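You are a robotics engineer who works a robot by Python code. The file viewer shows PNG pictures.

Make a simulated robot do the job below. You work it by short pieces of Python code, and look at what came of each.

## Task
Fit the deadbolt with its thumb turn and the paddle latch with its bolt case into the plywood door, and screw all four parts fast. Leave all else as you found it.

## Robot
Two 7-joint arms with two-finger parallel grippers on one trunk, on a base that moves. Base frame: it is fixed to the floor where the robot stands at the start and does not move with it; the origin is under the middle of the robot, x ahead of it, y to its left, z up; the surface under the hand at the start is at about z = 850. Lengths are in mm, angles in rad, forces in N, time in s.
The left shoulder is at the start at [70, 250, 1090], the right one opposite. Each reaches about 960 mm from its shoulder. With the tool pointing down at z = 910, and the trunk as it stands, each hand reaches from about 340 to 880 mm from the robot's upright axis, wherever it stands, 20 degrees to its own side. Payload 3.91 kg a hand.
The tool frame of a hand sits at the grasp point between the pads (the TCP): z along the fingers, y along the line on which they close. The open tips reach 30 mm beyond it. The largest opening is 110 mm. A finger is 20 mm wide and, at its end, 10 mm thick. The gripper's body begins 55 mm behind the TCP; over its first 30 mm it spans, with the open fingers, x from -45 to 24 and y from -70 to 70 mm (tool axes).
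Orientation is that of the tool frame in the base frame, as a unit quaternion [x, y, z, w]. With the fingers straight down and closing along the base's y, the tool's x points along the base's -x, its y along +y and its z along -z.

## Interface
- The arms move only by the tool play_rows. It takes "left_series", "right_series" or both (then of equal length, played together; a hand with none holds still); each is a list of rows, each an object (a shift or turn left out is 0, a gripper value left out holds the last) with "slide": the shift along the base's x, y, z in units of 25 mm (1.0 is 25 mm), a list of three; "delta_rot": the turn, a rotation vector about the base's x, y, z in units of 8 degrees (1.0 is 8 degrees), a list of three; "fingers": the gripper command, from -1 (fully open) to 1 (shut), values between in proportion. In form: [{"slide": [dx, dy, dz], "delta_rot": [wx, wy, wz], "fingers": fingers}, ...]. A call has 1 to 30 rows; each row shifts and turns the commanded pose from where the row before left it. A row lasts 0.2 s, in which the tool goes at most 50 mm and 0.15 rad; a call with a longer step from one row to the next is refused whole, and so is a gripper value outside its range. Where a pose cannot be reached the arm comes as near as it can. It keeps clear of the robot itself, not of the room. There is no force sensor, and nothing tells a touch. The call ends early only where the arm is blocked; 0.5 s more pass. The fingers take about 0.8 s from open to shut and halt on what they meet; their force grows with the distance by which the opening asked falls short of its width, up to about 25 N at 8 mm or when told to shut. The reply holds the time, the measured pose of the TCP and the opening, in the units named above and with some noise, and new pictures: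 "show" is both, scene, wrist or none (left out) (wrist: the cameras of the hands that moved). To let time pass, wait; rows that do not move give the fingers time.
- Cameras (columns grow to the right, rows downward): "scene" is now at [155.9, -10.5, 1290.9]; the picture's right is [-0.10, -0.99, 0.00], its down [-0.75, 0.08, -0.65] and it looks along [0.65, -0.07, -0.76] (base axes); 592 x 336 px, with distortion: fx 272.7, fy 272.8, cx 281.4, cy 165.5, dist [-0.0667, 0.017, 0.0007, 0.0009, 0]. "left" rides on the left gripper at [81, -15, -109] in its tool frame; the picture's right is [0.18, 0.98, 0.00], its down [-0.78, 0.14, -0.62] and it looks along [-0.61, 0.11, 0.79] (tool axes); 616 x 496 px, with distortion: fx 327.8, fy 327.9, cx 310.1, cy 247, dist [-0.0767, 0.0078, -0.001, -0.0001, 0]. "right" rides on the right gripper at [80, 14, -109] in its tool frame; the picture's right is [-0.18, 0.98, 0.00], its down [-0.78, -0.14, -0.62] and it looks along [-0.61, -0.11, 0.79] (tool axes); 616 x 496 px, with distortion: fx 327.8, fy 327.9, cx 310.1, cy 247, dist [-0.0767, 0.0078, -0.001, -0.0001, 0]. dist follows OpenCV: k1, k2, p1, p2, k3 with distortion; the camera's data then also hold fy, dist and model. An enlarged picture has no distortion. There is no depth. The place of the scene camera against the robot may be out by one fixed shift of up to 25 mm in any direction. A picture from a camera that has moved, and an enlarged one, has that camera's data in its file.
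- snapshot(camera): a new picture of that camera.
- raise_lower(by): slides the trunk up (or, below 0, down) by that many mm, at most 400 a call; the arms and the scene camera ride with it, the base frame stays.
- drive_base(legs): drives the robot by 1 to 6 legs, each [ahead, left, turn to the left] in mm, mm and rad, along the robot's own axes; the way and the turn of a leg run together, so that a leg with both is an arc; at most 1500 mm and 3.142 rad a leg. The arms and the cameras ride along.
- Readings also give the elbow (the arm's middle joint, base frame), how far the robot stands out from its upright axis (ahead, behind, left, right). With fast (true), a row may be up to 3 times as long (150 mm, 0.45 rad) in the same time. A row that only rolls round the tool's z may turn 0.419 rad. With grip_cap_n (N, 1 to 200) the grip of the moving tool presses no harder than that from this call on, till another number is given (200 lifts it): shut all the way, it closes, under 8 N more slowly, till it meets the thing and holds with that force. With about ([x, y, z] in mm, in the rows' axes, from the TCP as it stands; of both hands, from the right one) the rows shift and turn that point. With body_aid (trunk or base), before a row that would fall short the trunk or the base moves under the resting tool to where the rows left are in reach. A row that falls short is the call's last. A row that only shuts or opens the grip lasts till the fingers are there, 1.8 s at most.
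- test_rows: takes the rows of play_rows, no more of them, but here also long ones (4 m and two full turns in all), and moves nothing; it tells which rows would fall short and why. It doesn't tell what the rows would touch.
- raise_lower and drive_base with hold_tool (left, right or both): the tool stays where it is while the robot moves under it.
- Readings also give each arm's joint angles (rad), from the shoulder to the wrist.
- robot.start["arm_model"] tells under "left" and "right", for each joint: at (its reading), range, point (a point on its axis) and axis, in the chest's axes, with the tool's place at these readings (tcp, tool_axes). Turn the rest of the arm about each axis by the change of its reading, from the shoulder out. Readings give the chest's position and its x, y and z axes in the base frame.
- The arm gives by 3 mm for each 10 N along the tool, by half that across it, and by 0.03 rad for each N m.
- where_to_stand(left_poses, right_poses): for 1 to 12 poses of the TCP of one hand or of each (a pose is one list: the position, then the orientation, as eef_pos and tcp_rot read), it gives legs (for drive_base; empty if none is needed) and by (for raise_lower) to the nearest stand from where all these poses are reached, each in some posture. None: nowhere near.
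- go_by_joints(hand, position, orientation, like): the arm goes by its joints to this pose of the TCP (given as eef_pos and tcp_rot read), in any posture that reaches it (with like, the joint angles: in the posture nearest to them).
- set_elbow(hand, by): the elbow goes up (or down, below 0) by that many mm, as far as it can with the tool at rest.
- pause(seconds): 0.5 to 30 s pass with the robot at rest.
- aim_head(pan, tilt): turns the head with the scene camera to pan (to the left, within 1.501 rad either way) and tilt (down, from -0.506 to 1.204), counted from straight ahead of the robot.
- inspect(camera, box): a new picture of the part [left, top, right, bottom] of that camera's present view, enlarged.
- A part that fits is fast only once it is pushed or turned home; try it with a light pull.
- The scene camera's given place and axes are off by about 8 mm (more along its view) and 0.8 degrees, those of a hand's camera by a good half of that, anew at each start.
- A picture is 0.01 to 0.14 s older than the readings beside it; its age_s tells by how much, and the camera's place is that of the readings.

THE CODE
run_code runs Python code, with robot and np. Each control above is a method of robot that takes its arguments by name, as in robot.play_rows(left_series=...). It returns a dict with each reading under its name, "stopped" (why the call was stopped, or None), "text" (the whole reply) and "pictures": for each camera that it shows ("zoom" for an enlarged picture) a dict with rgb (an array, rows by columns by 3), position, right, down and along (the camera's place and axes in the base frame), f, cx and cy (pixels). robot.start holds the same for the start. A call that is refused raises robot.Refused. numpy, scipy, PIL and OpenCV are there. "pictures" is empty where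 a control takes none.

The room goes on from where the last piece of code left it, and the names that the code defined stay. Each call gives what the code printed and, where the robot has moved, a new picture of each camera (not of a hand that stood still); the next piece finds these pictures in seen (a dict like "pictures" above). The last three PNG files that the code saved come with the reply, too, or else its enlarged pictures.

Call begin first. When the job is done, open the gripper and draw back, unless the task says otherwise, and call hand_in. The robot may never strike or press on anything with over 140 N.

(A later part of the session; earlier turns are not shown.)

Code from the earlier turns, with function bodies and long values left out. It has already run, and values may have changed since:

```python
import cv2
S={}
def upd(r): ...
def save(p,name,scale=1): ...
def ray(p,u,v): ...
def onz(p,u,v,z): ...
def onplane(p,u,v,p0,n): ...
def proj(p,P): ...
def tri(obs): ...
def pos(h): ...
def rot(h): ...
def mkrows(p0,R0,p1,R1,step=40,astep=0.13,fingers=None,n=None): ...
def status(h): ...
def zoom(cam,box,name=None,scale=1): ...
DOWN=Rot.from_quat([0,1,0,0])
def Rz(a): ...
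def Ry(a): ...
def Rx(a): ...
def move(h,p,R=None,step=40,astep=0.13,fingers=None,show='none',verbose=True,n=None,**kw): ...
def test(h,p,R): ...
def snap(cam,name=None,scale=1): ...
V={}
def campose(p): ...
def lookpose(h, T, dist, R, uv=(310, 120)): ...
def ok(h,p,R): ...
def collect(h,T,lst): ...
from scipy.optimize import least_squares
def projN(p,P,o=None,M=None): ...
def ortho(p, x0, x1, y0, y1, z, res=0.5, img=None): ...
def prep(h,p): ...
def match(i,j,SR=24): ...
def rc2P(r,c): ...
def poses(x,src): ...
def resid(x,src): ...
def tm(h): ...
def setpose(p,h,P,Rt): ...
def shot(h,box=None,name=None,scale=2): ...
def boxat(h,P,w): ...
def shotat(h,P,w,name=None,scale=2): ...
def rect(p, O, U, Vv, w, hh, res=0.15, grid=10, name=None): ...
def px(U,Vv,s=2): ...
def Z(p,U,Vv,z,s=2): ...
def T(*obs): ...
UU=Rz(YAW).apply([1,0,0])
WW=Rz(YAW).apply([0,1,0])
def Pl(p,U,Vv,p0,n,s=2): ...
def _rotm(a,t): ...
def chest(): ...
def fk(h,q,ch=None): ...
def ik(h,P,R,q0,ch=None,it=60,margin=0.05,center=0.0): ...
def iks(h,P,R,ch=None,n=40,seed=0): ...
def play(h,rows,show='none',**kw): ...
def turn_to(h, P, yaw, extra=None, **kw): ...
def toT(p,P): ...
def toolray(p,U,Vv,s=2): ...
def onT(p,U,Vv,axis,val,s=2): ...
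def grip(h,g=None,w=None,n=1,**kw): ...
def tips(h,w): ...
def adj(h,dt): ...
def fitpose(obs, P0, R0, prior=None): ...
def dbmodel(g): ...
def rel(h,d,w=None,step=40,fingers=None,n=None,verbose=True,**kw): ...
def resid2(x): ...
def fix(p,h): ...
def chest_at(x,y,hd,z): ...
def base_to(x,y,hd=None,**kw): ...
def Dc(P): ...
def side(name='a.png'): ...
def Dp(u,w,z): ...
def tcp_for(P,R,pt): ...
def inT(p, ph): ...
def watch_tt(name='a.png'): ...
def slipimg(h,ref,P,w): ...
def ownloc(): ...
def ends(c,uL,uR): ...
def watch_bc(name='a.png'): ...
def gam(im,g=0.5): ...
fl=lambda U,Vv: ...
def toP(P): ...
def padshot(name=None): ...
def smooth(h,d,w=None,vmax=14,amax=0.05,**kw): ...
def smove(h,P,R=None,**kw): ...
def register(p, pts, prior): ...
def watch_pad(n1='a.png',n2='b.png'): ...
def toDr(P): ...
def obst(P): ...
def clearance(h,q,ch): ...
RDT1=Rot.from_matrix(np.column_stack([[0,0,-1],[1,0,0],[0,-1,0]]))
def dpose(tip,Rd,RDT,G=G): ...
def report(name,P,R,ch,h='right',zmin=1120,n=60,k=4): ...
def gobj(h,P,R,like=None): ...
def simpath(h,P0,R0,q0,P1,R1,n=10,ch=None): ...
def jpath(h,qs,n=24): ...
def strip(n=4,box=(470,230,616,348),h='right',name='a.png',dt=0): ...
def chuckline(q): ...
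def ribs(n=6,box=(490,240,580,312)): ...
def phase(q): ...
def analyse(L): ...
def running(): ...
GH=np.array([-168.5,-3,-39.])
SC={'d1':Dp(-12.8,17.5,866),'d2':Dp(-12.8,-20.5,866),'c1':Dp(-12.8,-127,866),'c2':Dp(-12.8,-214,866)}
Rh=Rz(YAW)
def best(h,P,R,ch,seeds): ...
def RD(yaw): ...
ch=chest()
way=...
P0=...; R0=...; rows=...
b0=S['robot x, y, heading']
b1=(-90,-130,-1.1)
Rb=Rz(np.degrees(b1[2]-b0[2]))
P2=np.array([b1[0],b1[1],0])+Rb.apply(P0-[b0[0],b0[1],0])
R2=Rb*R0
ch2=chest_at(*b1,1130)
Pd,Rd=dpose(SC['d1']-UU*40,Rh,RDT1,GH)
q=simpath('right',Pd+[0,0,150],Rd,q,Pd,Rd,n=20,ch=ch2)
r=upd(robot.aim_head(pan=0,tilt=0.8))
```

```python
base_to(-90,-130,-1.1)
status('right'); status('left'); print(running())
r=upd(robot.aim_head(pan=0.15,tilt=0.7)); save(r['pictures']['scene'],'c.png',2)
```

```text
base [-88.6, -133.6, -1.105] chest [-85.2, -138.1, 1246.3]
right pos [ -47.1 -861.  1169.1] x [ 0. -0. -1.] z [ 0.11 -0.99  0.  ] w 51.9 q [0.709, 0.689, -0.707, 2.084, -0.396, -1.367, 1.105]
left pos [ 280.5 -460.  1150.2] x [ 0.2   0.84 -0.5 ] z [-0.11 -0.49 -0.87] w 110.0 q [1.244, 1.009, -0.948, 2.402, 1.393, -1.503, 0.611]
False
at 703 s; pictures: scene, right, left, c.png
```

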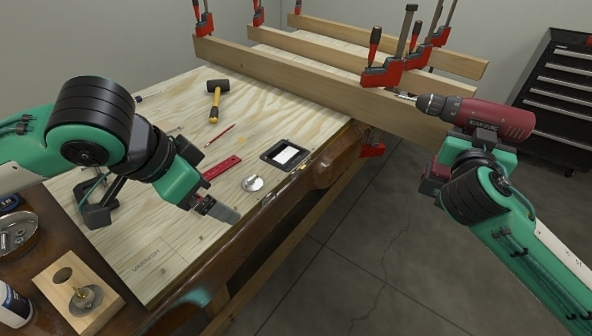

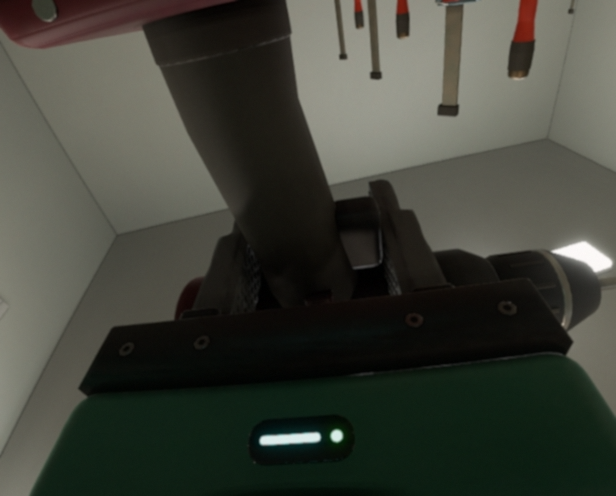

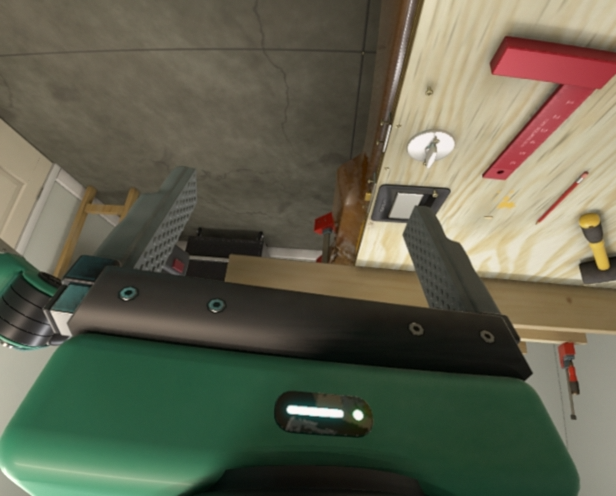

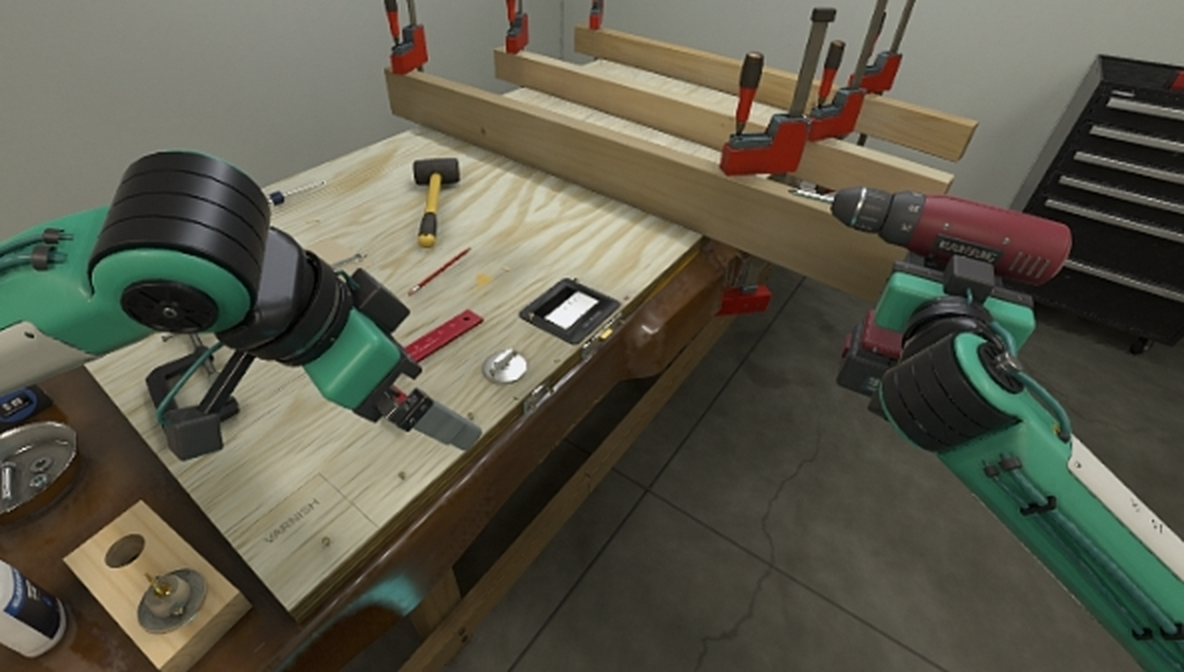

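```python
ch2=(np.array(S['chest position'])+[0,0,-60],chest()[1])
ql=np.array(S['left_joint angles']); out=[]
for a in range(-180,180,20):
  for b in (-10,0,10,20):
    R=Rz(a)*Ry(b)*DOWN; o=[]
    for k in ('d1','c2'):
        P=lookpose('left',SC[k],250,R,(310,110)); m,q=best('left',P,R,ch2,[ql,ql+[0,0,0,-0.6,0,0,0],[1.4,0.8,-1.4,1.6,1.4,-1.4,0.]]); o.append((m,q,P))
    if min(o[0][0],o[1][0])>0.2:
        cam=o[0][2]+R.apply([81,-15,-109]); d=(SC['d1']-cam)/250
        print(a,b,'m %.2f %.2f'%(o[0][0],o[1][0]),'dir',d.round(2),o[0][1],o[0][2].round(),fk('left',o[0][1],ch2)[2][3].round())
```

```text
100 20 m 0.69 0.28 dir [-0.03 -0.09 -1.  ] [ 1.55  0.7  -1.6   1.83  1.28 -1.3  -2.27] [ 329. -628.  985.] [ 528. -259. 1179.]
120 20 m 0.59 0.42 dir [ 0.  -0.1 -1. ] [ 1.57  0.61 -1.63  1.81  1.22 -1.41 -1.85] [ 309. -636.  985.] [ 510. -292. 1184.]
140 20 m 0.47 0.25 dir [ 0.03 -0.09 -1.  ] [ 1.58  0.5  -1.64  1.73  1.22 -1.53 -1.49] [ 294. -650.  985.] [ 486. -328. 1187.]
at 703 s; pictures: none, as the robot has not moved
```

```python
upd(robot.raise_lower(by=-80)); ch=chest(); print(S['chest position'],S['left_elbow'])
RL=Ry(-4)*Rz(120)*Ry(20)*DOWN
Tg=(SC['d1']+SC['d2'])/2
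PL=lookpose('left',Tg,250,RL,(310,105)); print(PL)
Pmid=np.array([290,-580,1080.])
q=simpath('left',pos('left'),rot('left'),S['left_joint angles'],Pmid,RL,n=20,ch=ch)
q=simpath('left',Pmid,RL,q,PL,RL,n=20,ch=ch)
print(robot.test_rows(left_series=mkrows(pos('left'),rot('left'),Pmid,RL)+mkrows(Pmid,RL,PL,RL))['text'])
```

```text
[-85.7, -136.7, 1169.3] [558.8, -130.4, 1104.0]
[ 298.52 -652.24  981.72]
end q [ 1.56  0.63 -1.32  1.98  1.26 -1.78 -1.82] elbow [ 514. -283. 1171.] min clear 130 margin 0.15
end q [ 1.44  0.53 -1.43  1.77  1.09 -1.6  -1.9 ] elbow [ 492. -314. 1125.] min clear 99 margin 0.24
every row is in reach
at 704 s; pictures: scene, right, left
```

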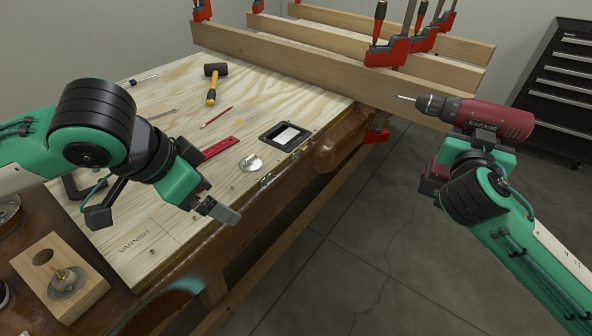

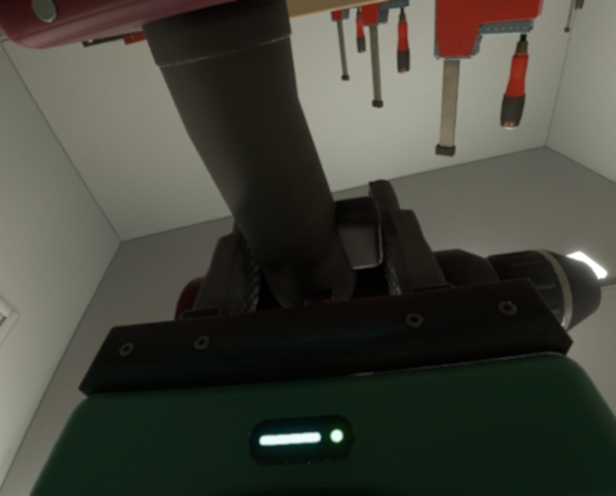

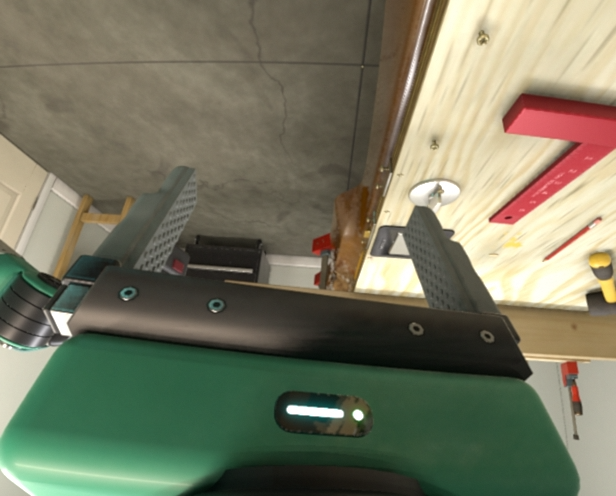

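```python
upd(robot.set_elbow(hand='left',by=40)); print(S['left_elbow'])
smove('left',Pmid,RL,vmax=25,amax=0.11); print(S['left_joint angles'],S['left_elbow'])
smove('left',PL+[0,0,15],RL,vmax=25,amax=0.11); print(S['left_joint angles'],S['left_elbow'])
r=upd(robot.aim_head(pan=0.9,tilt=0.7)); save(r['pictures']['scene'],'c.png',2)
r=upd(robot.aim_head(pan=0.15,tilt=0.7))
p=shotat('left',Tg,110,'l.png'); V['hd0']=p
```

```text
[565.8, -117.3, 1139.2]
left at [ 289.5 -577.5 1079.9] w 110.0
[1.649, 0.649, -1.408, 2.0, 1.323, -1.721, -1.784] [518.3, -273.5, 1194.6]
left at [ 297.9 -653.5  995.9] w 110.0
[1.557, 0.546, -1.517, 1.784, 1.18, -1.564, -1.869] [496.4, -310.6, 1159.5]
at 720 s; pictures: scene, left, c.png, l.png
```

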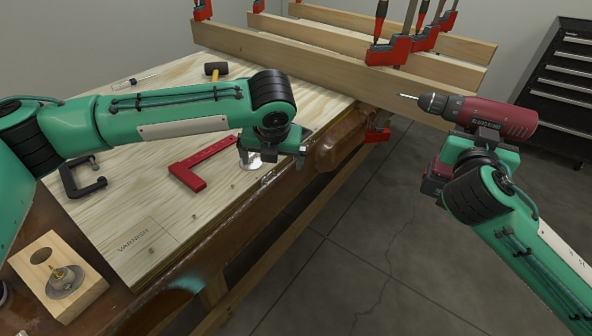

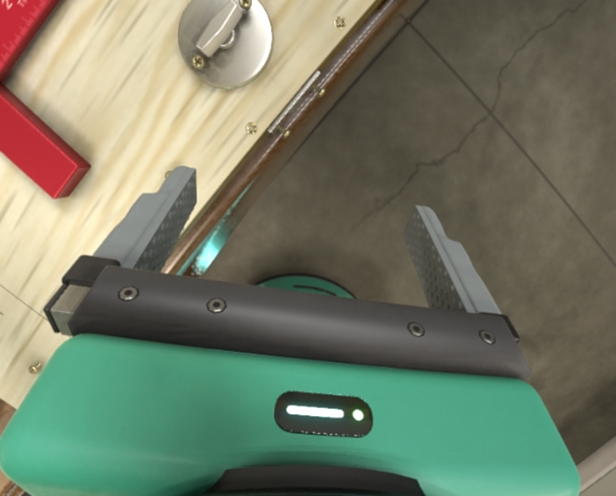

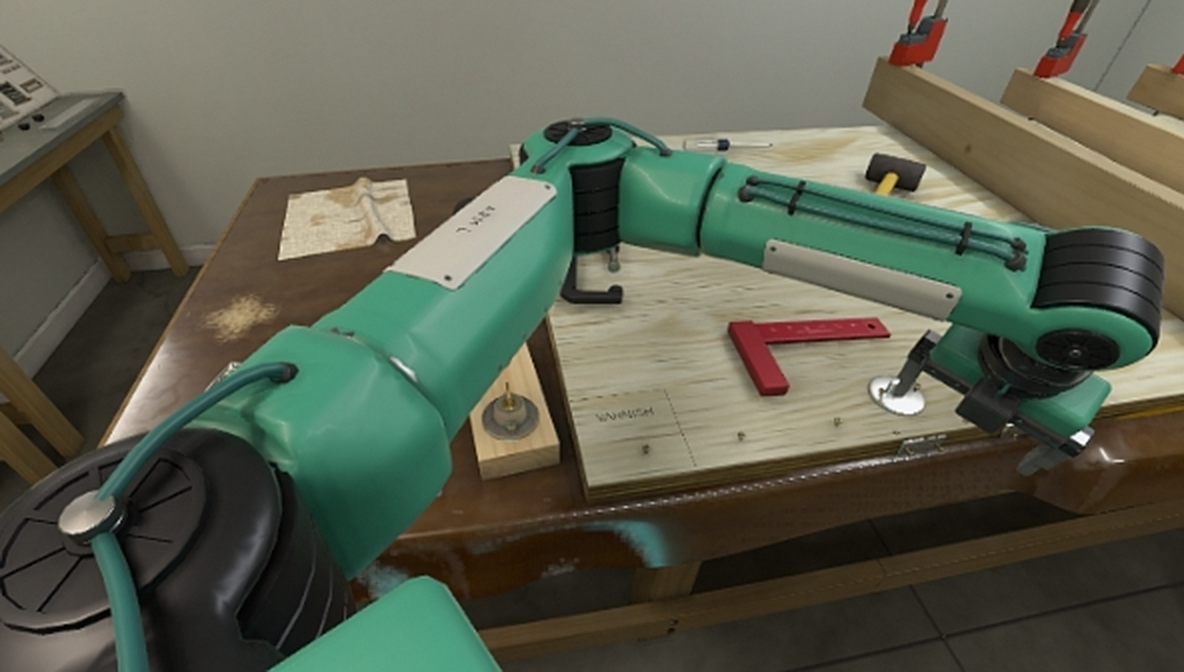

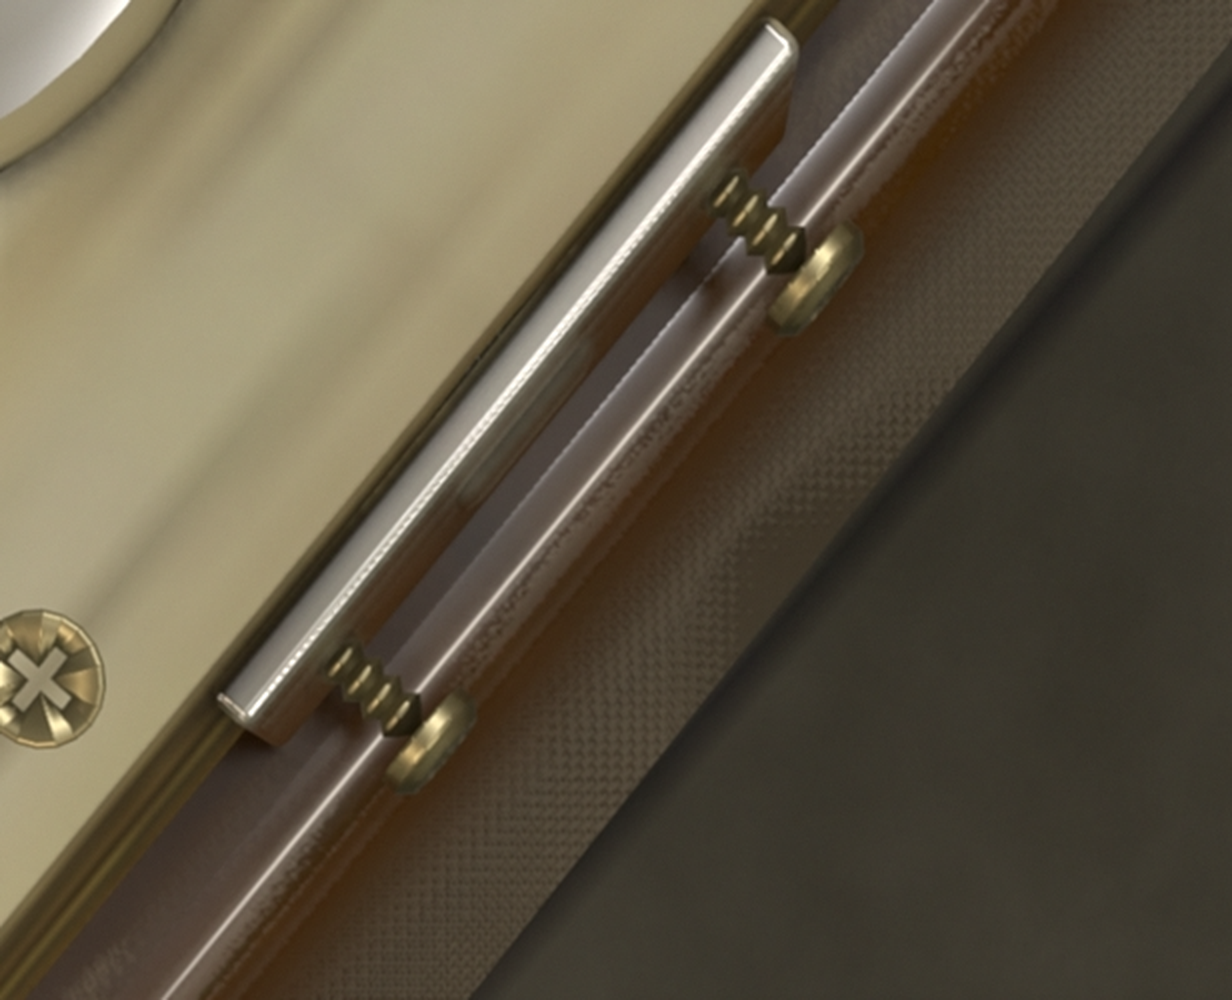

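```python
ch=chest()
Pd,Rd=dpose(SC['d1']-UU*50,Rh,RDT1,GH); print(Pd)
P1=Pd+[-90,-40,20]
q=simpath('right',pos('right'),rot('right'),S['right_joint angles'],P1,Rd,n=20,ch=ch)
q=simpath('right',P1,Rd,q,Pd,Rd,n=20,ch=ch)
print(robot.test_rows(right_series=mkrows(pos('right'),rot('right'),P1,Rd)+mkrows(P1,Rd,Pd,Rd))['text'])
smove('right',P1,Rd,vmax=18,amax=0.04); print(S['right_joint angles'],S['right_elbow'])
p=snap('scene','s.png',2)
```

```text
[ 123.72 -680.75  827.  ]
end q [ 0.4   0.38 -1.04  1.83 -1.04 -1.57  1.44] elbow [-328. -507.  816.] min clear 224 margin 0.44
end q [ 0.44  0.15 -1.11  1.62 -1.12 -1.62  1.46] elbow [-239. -486.  804.] min clear 134 margin 0.39
every row is in reach
right at [  33.9 -720.2  848.3] w 51.9
[0.393, 0.382, -1.038, 1.848, -1.045, -1.574, 1.436] [-330.5, -504.0, 818.0]
at 725 s; pictures: scene, right, s.png
```

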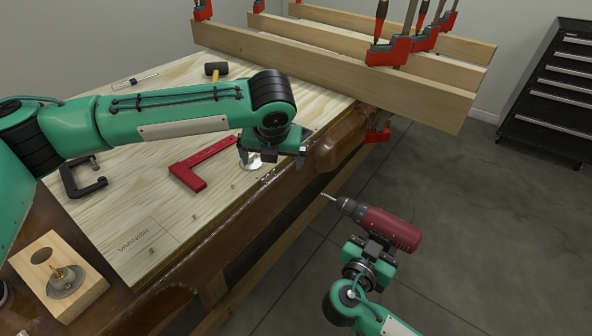

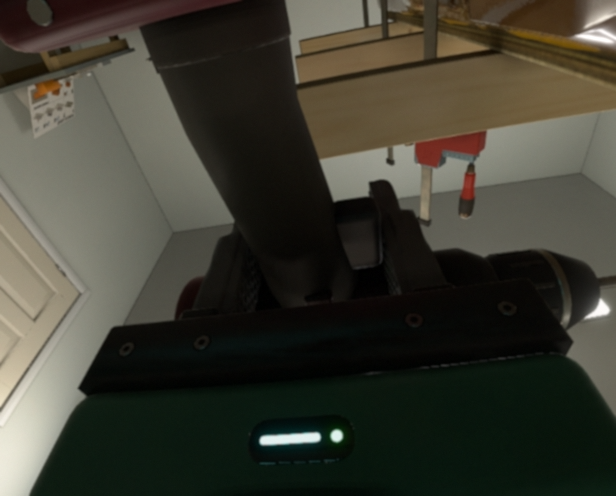

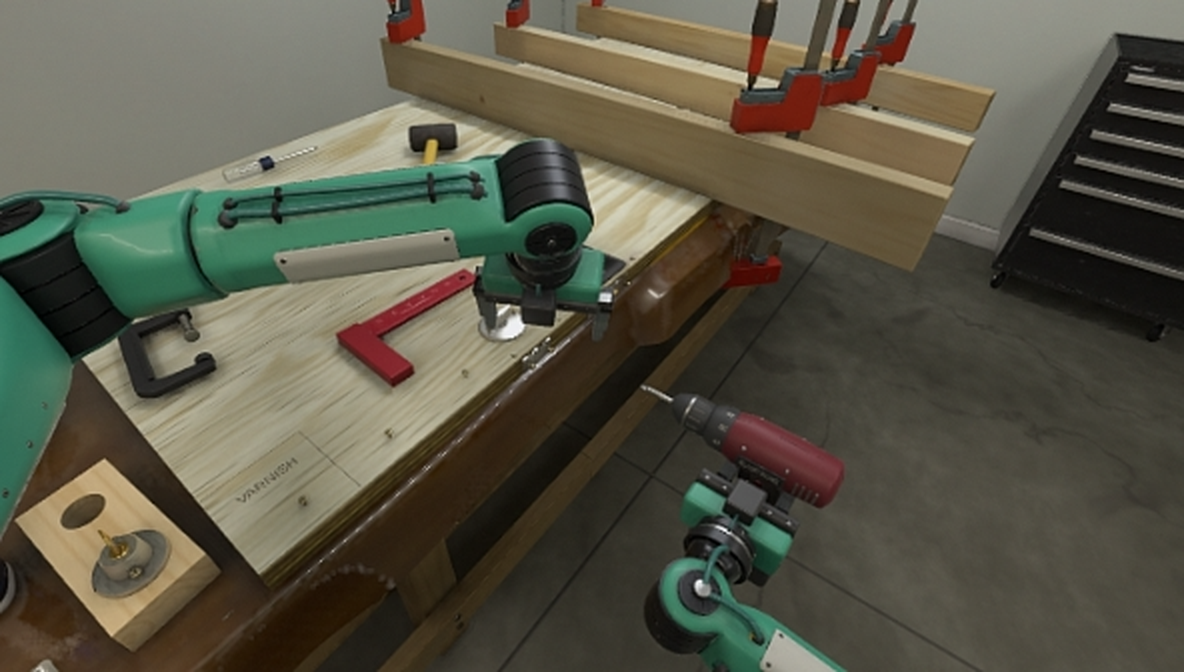

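```python
Pd,Rd=dpose(SC['d1']-UU*25,Rh,RDT1,GH)
smove('right',Pd+[-20,0,5],Rd,vmax=12); smove('right',Pd,Rd,vmax=8)
def sshot(P,w=99,name=None,scale=2):
    p=snap('scene'); u,v=proj(p,P); hh=w*336/592
    l=np.clip(u-w/2,0,592-w); t_=np.clip(v-hh/2,0,336-hh)
    return zoom('scene',[l,t_,l+w,t_+hh],name,scale)
pl=shotat('left',SC['d1']-UU*45,200,'l.png'); ps=sshot(SC['d1']-UU*45,110,'s.png'); V['h1l']=pl; V['h1s']=ps; V['h1r']=(pos('right'),rot('right'))
```

```text
right at [ 130.4 -680.7  832.9] w 51.9
right at [ 147.2 -680.8  825.7] w 51.9
at 730 s; pictures: scene, right, l.png, s.png
```

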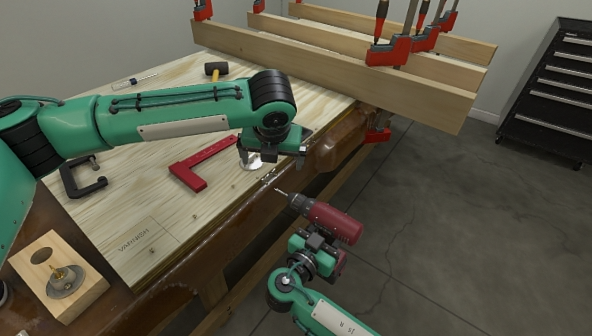

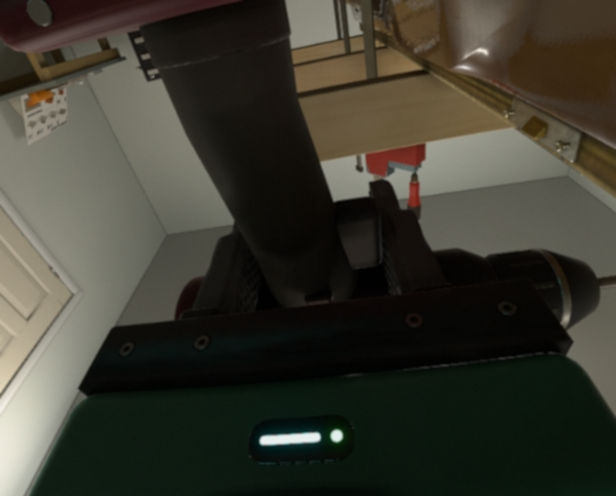

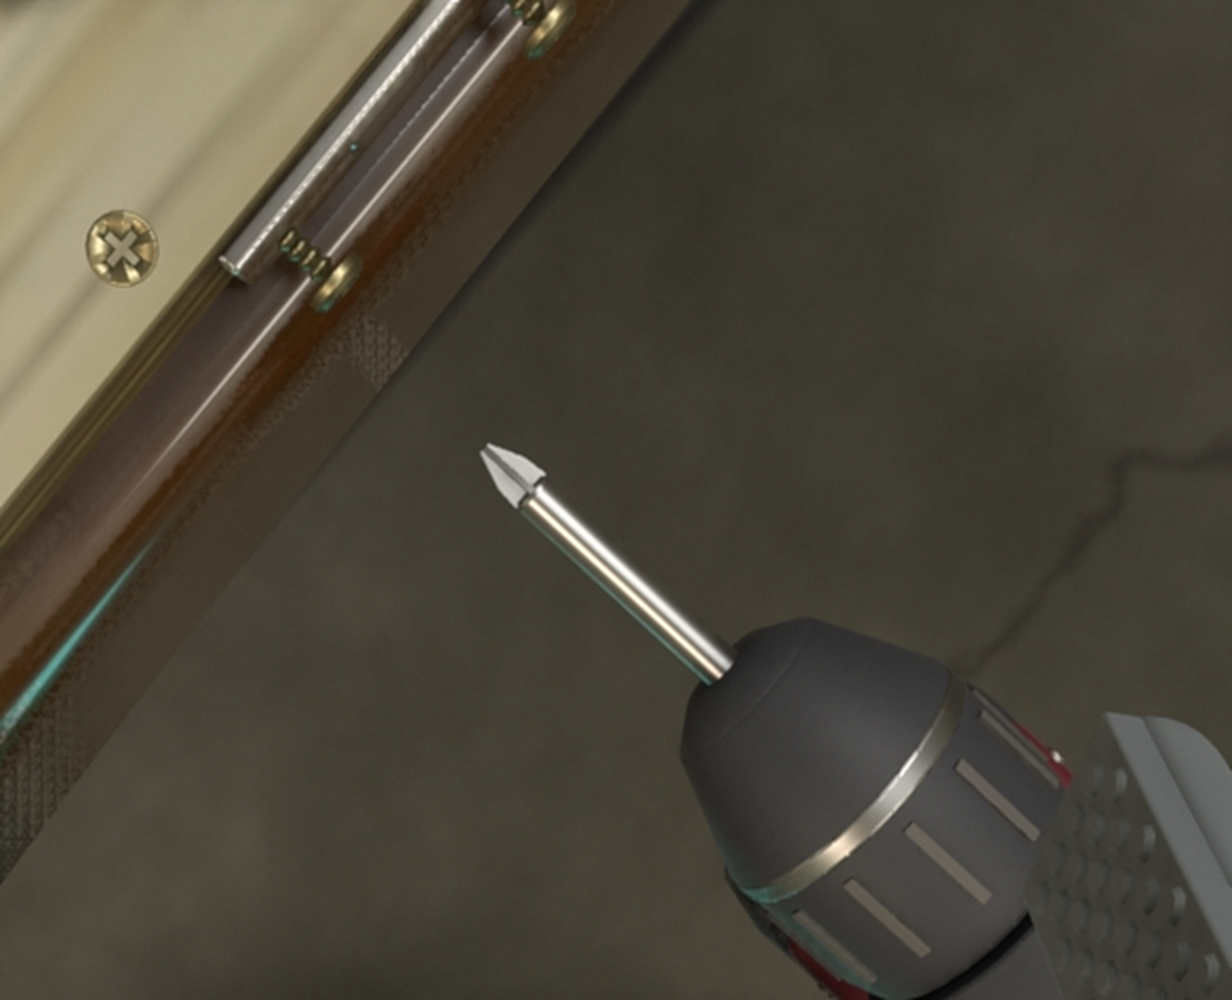

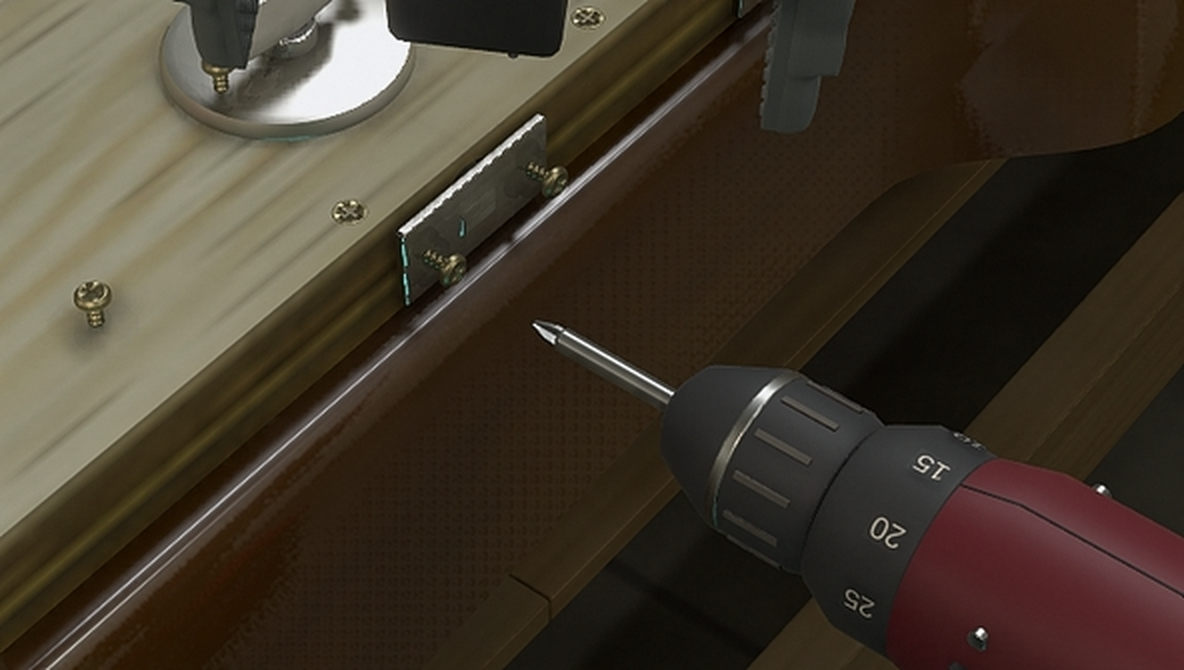

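```python
def offs(P0,*obs):
    # obs: (picture,(Us,Vs),(Ut,Vt)); offset of the second point from the first, in door axes
    def f(d): return np.concatenate([projN(p,P0+d)-projN(p,P0)-(np.array(b,float)-a)/2 for p,a,b in obs])
    s=least_squares(f,np.zeros(3)); return np.array([s.x@UU,s.x@WW,s.x[2]]),np.abs(s.fun).max()
t,e=offs(SC['d1'],(pl,(345,290),(484,448)),(ps,(456,271),(533,323))); print(t,e)
b,e=offs(SC['d1'],(pl,(345,290),(722,670)),(ps,(456,271),(672,400))); print(b,e)
d=(t-b); print(np.linalg.norm(d),np.degrees(d/np.linalg.norm(d)))
print(Dc(Z(pl,345,290,866)),Dc(Z(pl,484,448,866)),Dc(Z(pl,722,670,866)),Dc(Z(V['hd0'],442,755,866)),Dc(Z(V['hd0'],829,288,866)))
print(np.degrees((rot('right')*Rd.inv()).as_rotvec()))
```

```text
[-26.6    2.56  -0.57] 0.9525493598687262
[-70.22   2.65  -0.48] 0.6842171297575987
43.62504200294815 [57.3  -0.11 -0.12]
[-12.8   20.04 866.  ] [-39.34  22.75 866.  ] [-83.   22.9 866. ] [-13.05  18.8  866.  ] [-13.06 -22.02 866.  ]
[-0.06  0.06  0.16]
at 730 s; pictures: none, as the robot has not moved
```

```python
def dvec(u,w,z): return UU*u+WW*w+np.array([0,0,z])
def look2(P,wl=103,ws=60):
    pl=shotat('left',P,wl); ps=sshot(P,ws); return pl,ps
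def crop(p,P,half=(150,110),s=4,g=0.8,uv=None):
    u,v=proj(p,P) if uv is None else uv; x0=int(round(u-half[0]/2)); y0=int(round(v-half[1]/2))
    x0=int(np.clip(x0,0,p['rgb'].shape[1]-half[0])); y0=int(np.clip(y0,0,p['rgb'].shape[0]-half[1]))
    im=cv2.resize(gam(p['rgb'][y0:y0+half[1],x0:x0+half[0]],g),None,fx=s,fy=s,interpolation=cv2.INTER_CUBIC)
    return im,(x0,y0)
smooth('right',dvec(22.5,-2.6,0.5),vmax=6)
pl,ps=look2(SC['d1']-UU*5); save(pl,'l.png',2); save(ps,'s.png',2)
```

```text
right at [ 171.8 -686.1  826.7] w 51.9
at 732 s; pictures: scene, right, l.png, s.png
```

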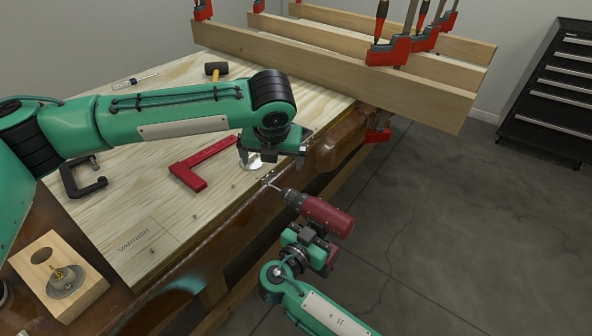

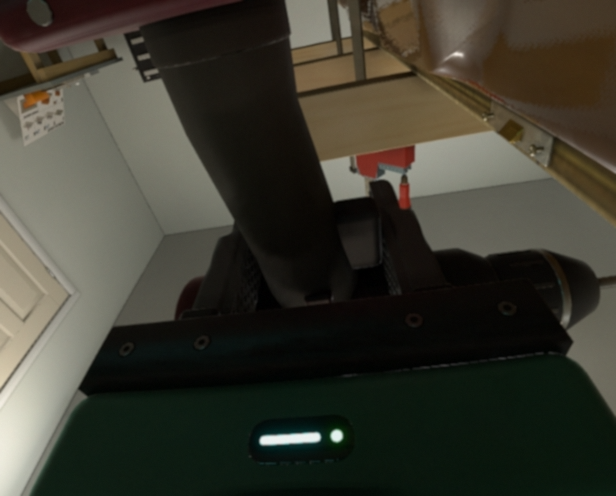

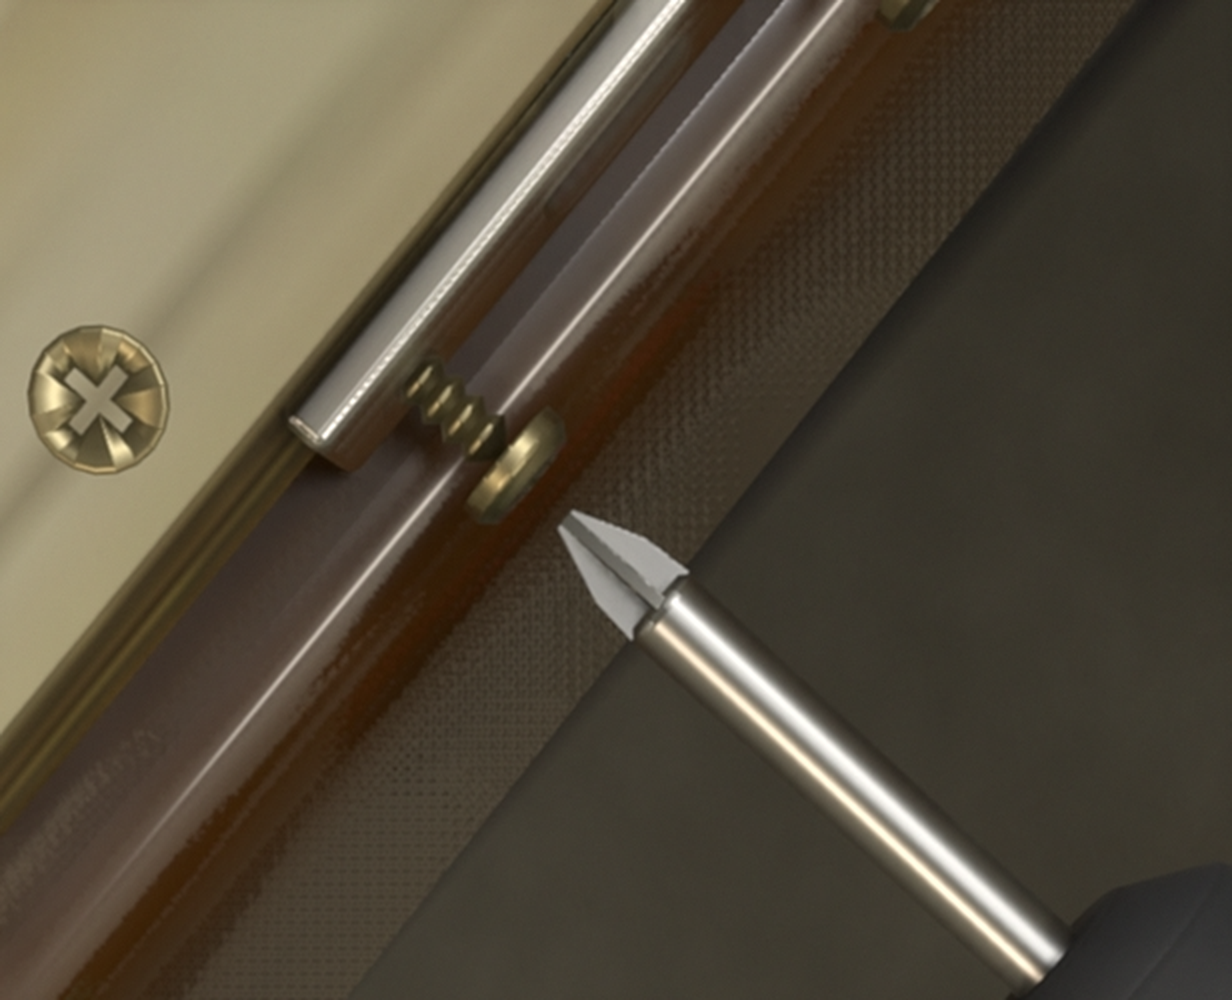

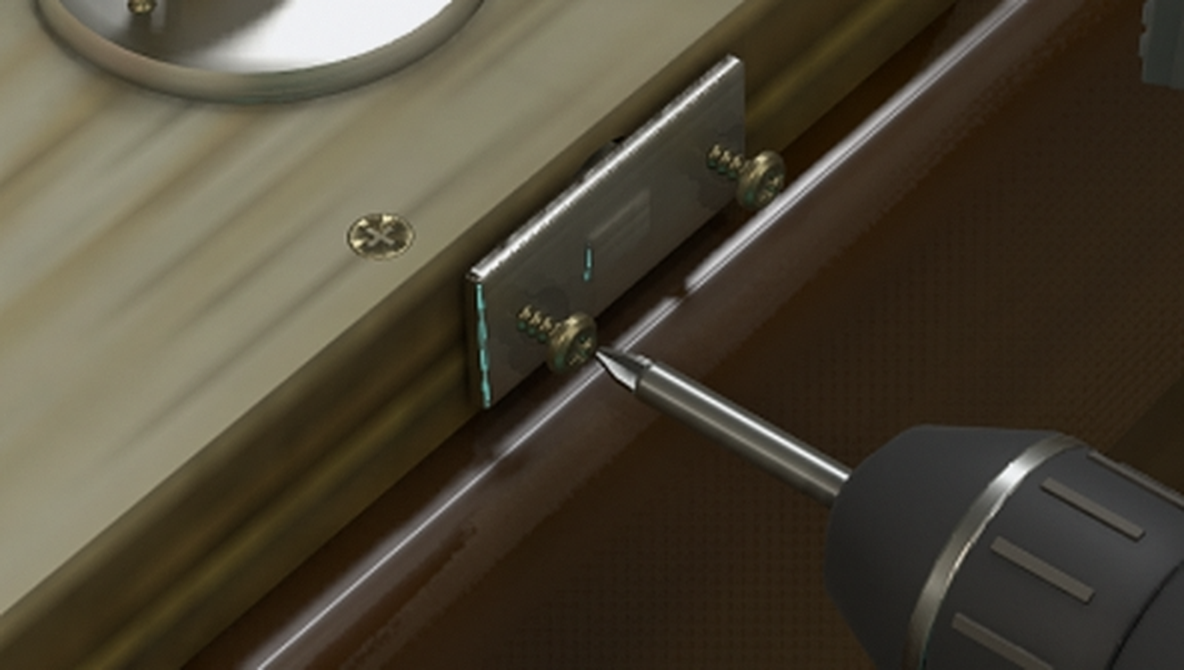

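```python
t,e=offs(SC['d1'],(pl,(532,479),(566,519)),(ps,(581,348),(598,353))); print(t,e)
smooth('right',dvec(-t[0]+1.5,-t[1],-t[2]),vmax=2)
pl,ps=look2(SC['d1']-UU*5); save(pl,'l.png',2); save(ps,'s.png',2); print(running())
```

```text
[-3.4   0.41  1.36] 0.09457523991079597
right at [ 174.9 -685.6  826.1] w 51.9
False
at 733 s; pictures: scene, right, l.png, s.png
```

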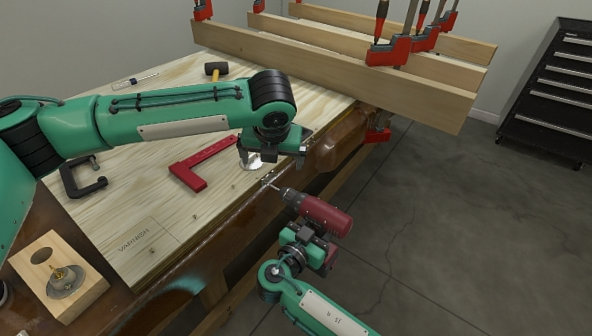

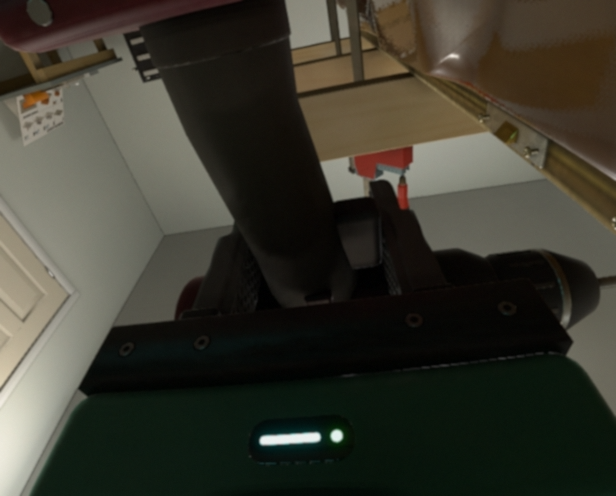

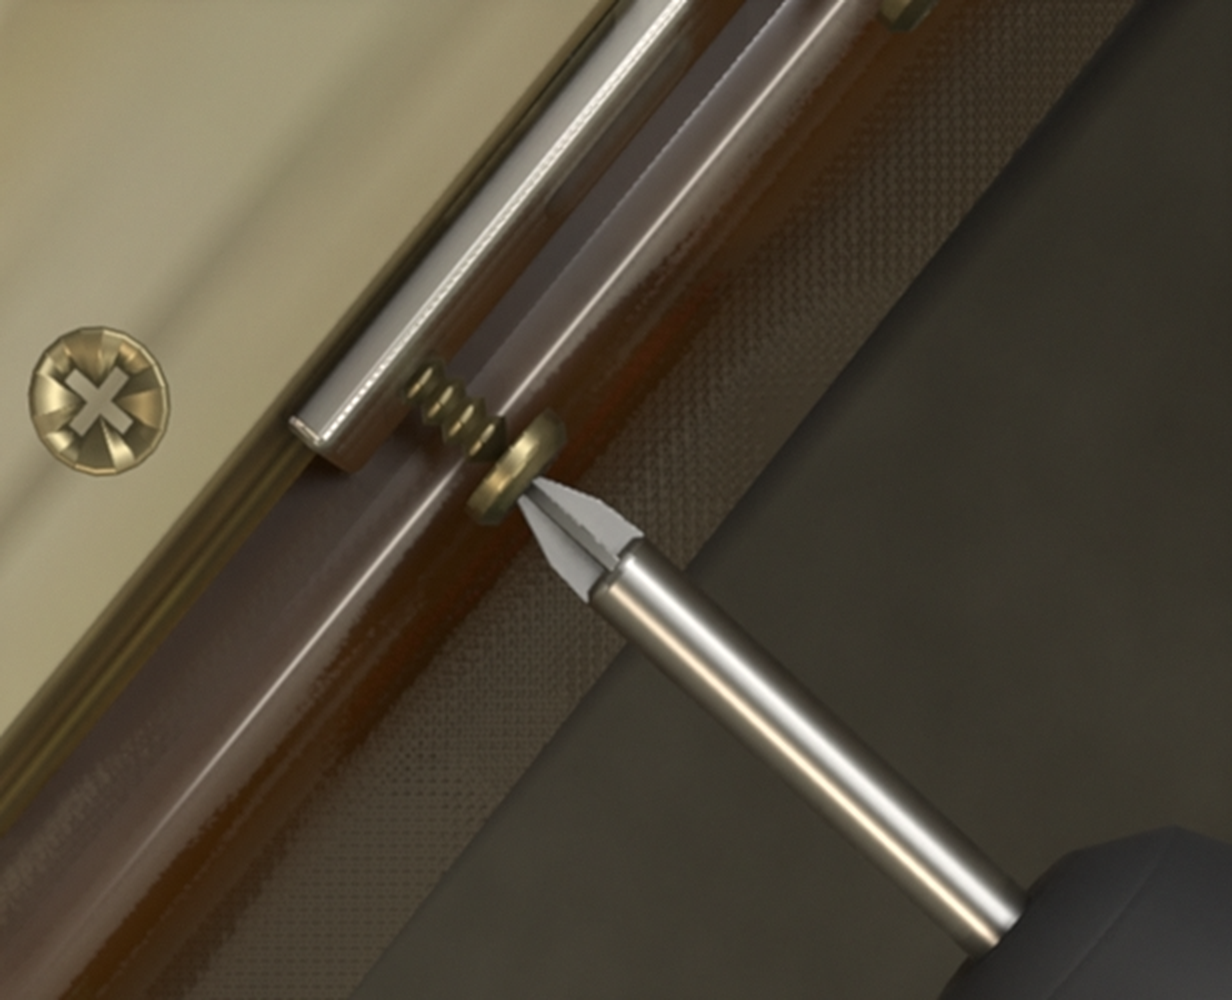

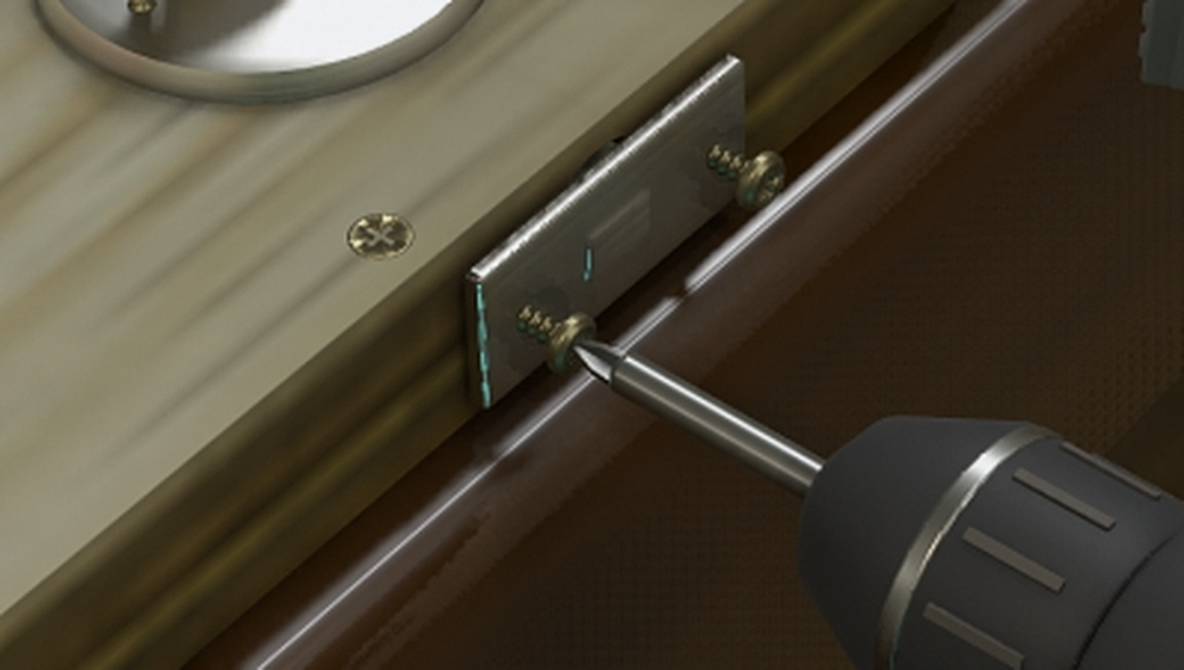

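```python
def duo(P,name='a.png',wl=103,ws=60):
    pl,ps=look2(P,wl,ws)
    a=cv2.resize(gam(pl['rgb'],0.8)[128:368,168:448],None,fx=2.2,fy=2.2,interpolation=cv2.INTER_CUBIC)
    b=cv2.resize(gam(ps['rgb'],0.7)[48:288,156:436],None,fx=2.2,fy=2.2,interpolation=cv2.INTER_CUBIC)
    im=np.hstack([a,b])
    if name: save(im,name)
    return pl,ps,im
smooth('right',dvec(1.8,-0.5,0),vmax=2)
pl,ps,im=duo(SC['d1']-UU*5); print(running())
```

```text
right at [ 174.9 -686.4  825.4] w 51.9
False
at 735 s; pictures: scene, right, a.png
```

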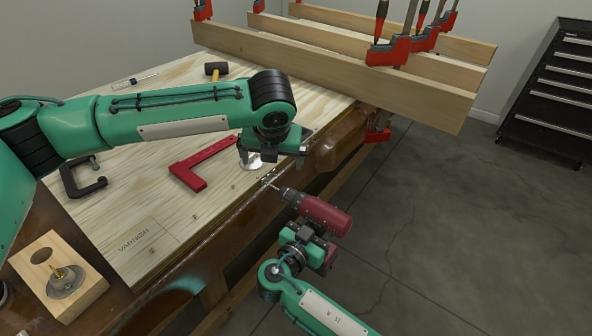

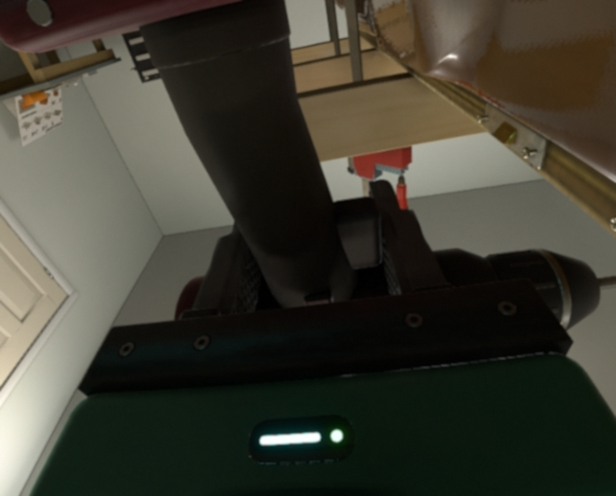

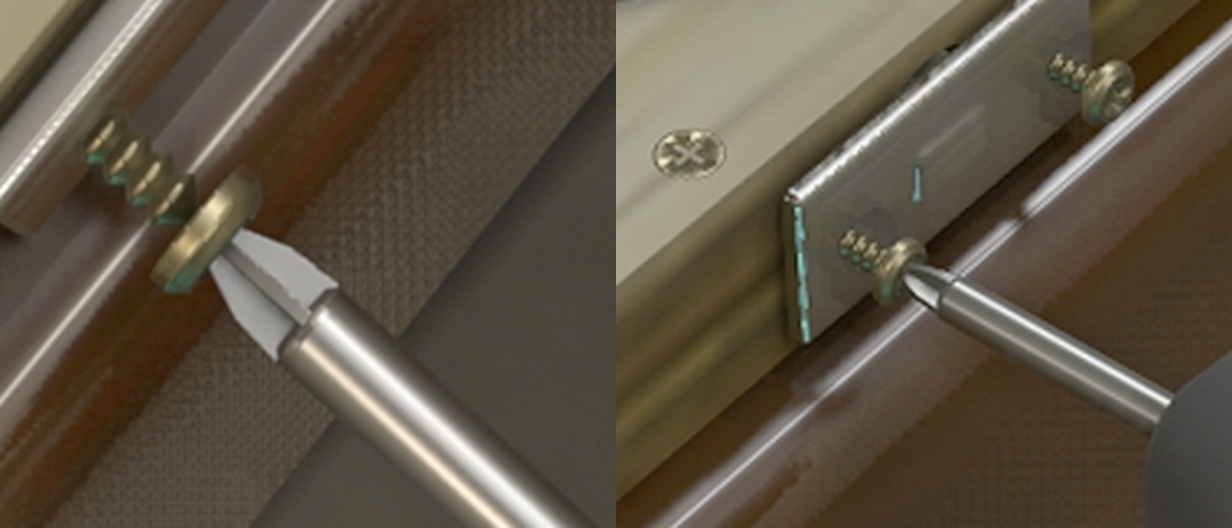

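```python
smooth('right',dvec(2,0,0),vmax=2)
pl,ps,im=duo(SC['d1']-UU*5); print(running(),np.degrees((rot('right')*Rd.inv()).as_rotvec()))
```

```text
right at [ 176.4 -686.7  824.7] w 51.9
False [-0.   -0.11  0.22]
at 735 s; pictures: scene, right, a.png
```

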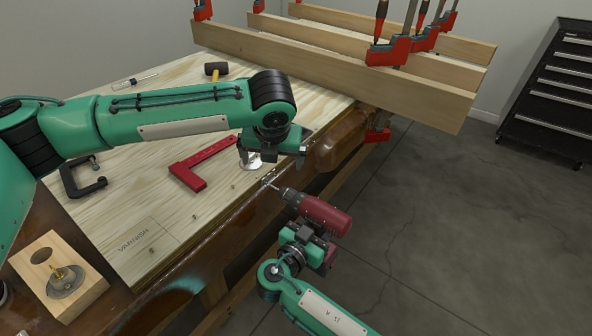

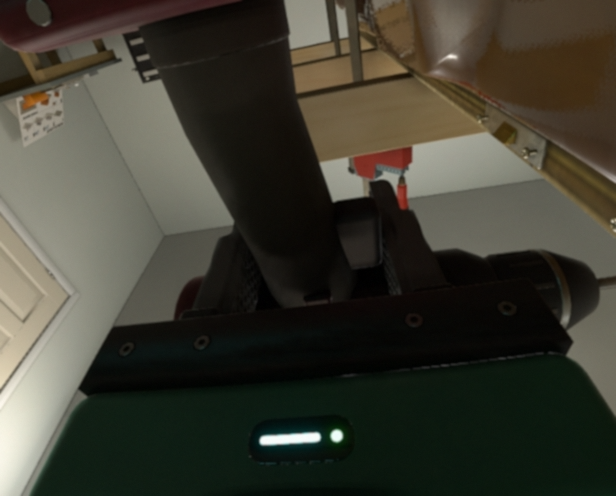

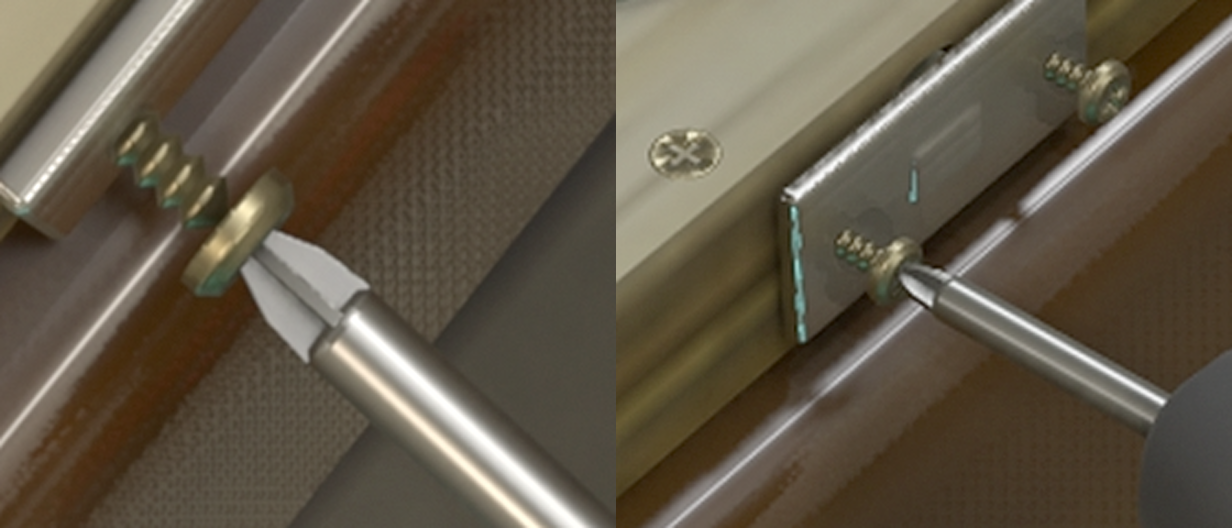

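```python
def gw(w): return float(np.clip(1-w/55,-1,1))
def feedrows(dirv,steps,ws): return [{'slide':list(np.array(dirv)*s/25),'fingers':gw(w)} for s,w in zip(steps,ws)]
r=play('right',feedrows(UU,[1.2,1.0,0.8,0.0,0],[47.5,47.5,47.5,52.3,52.3])); print(pos('right'),S['right_width'],S['t'])
pl,ps,im=duo(SC['d1']-UU*3); print(running(),np.degrees((rot('right')*Rd.inv()).as_rotvec()))
```

```text
[ 178.2 -686.8  824.8] 56.9 737.1
False [ 0.05 -0.29  0.16]
at 737 s; pictures: scene, right, a.png
```

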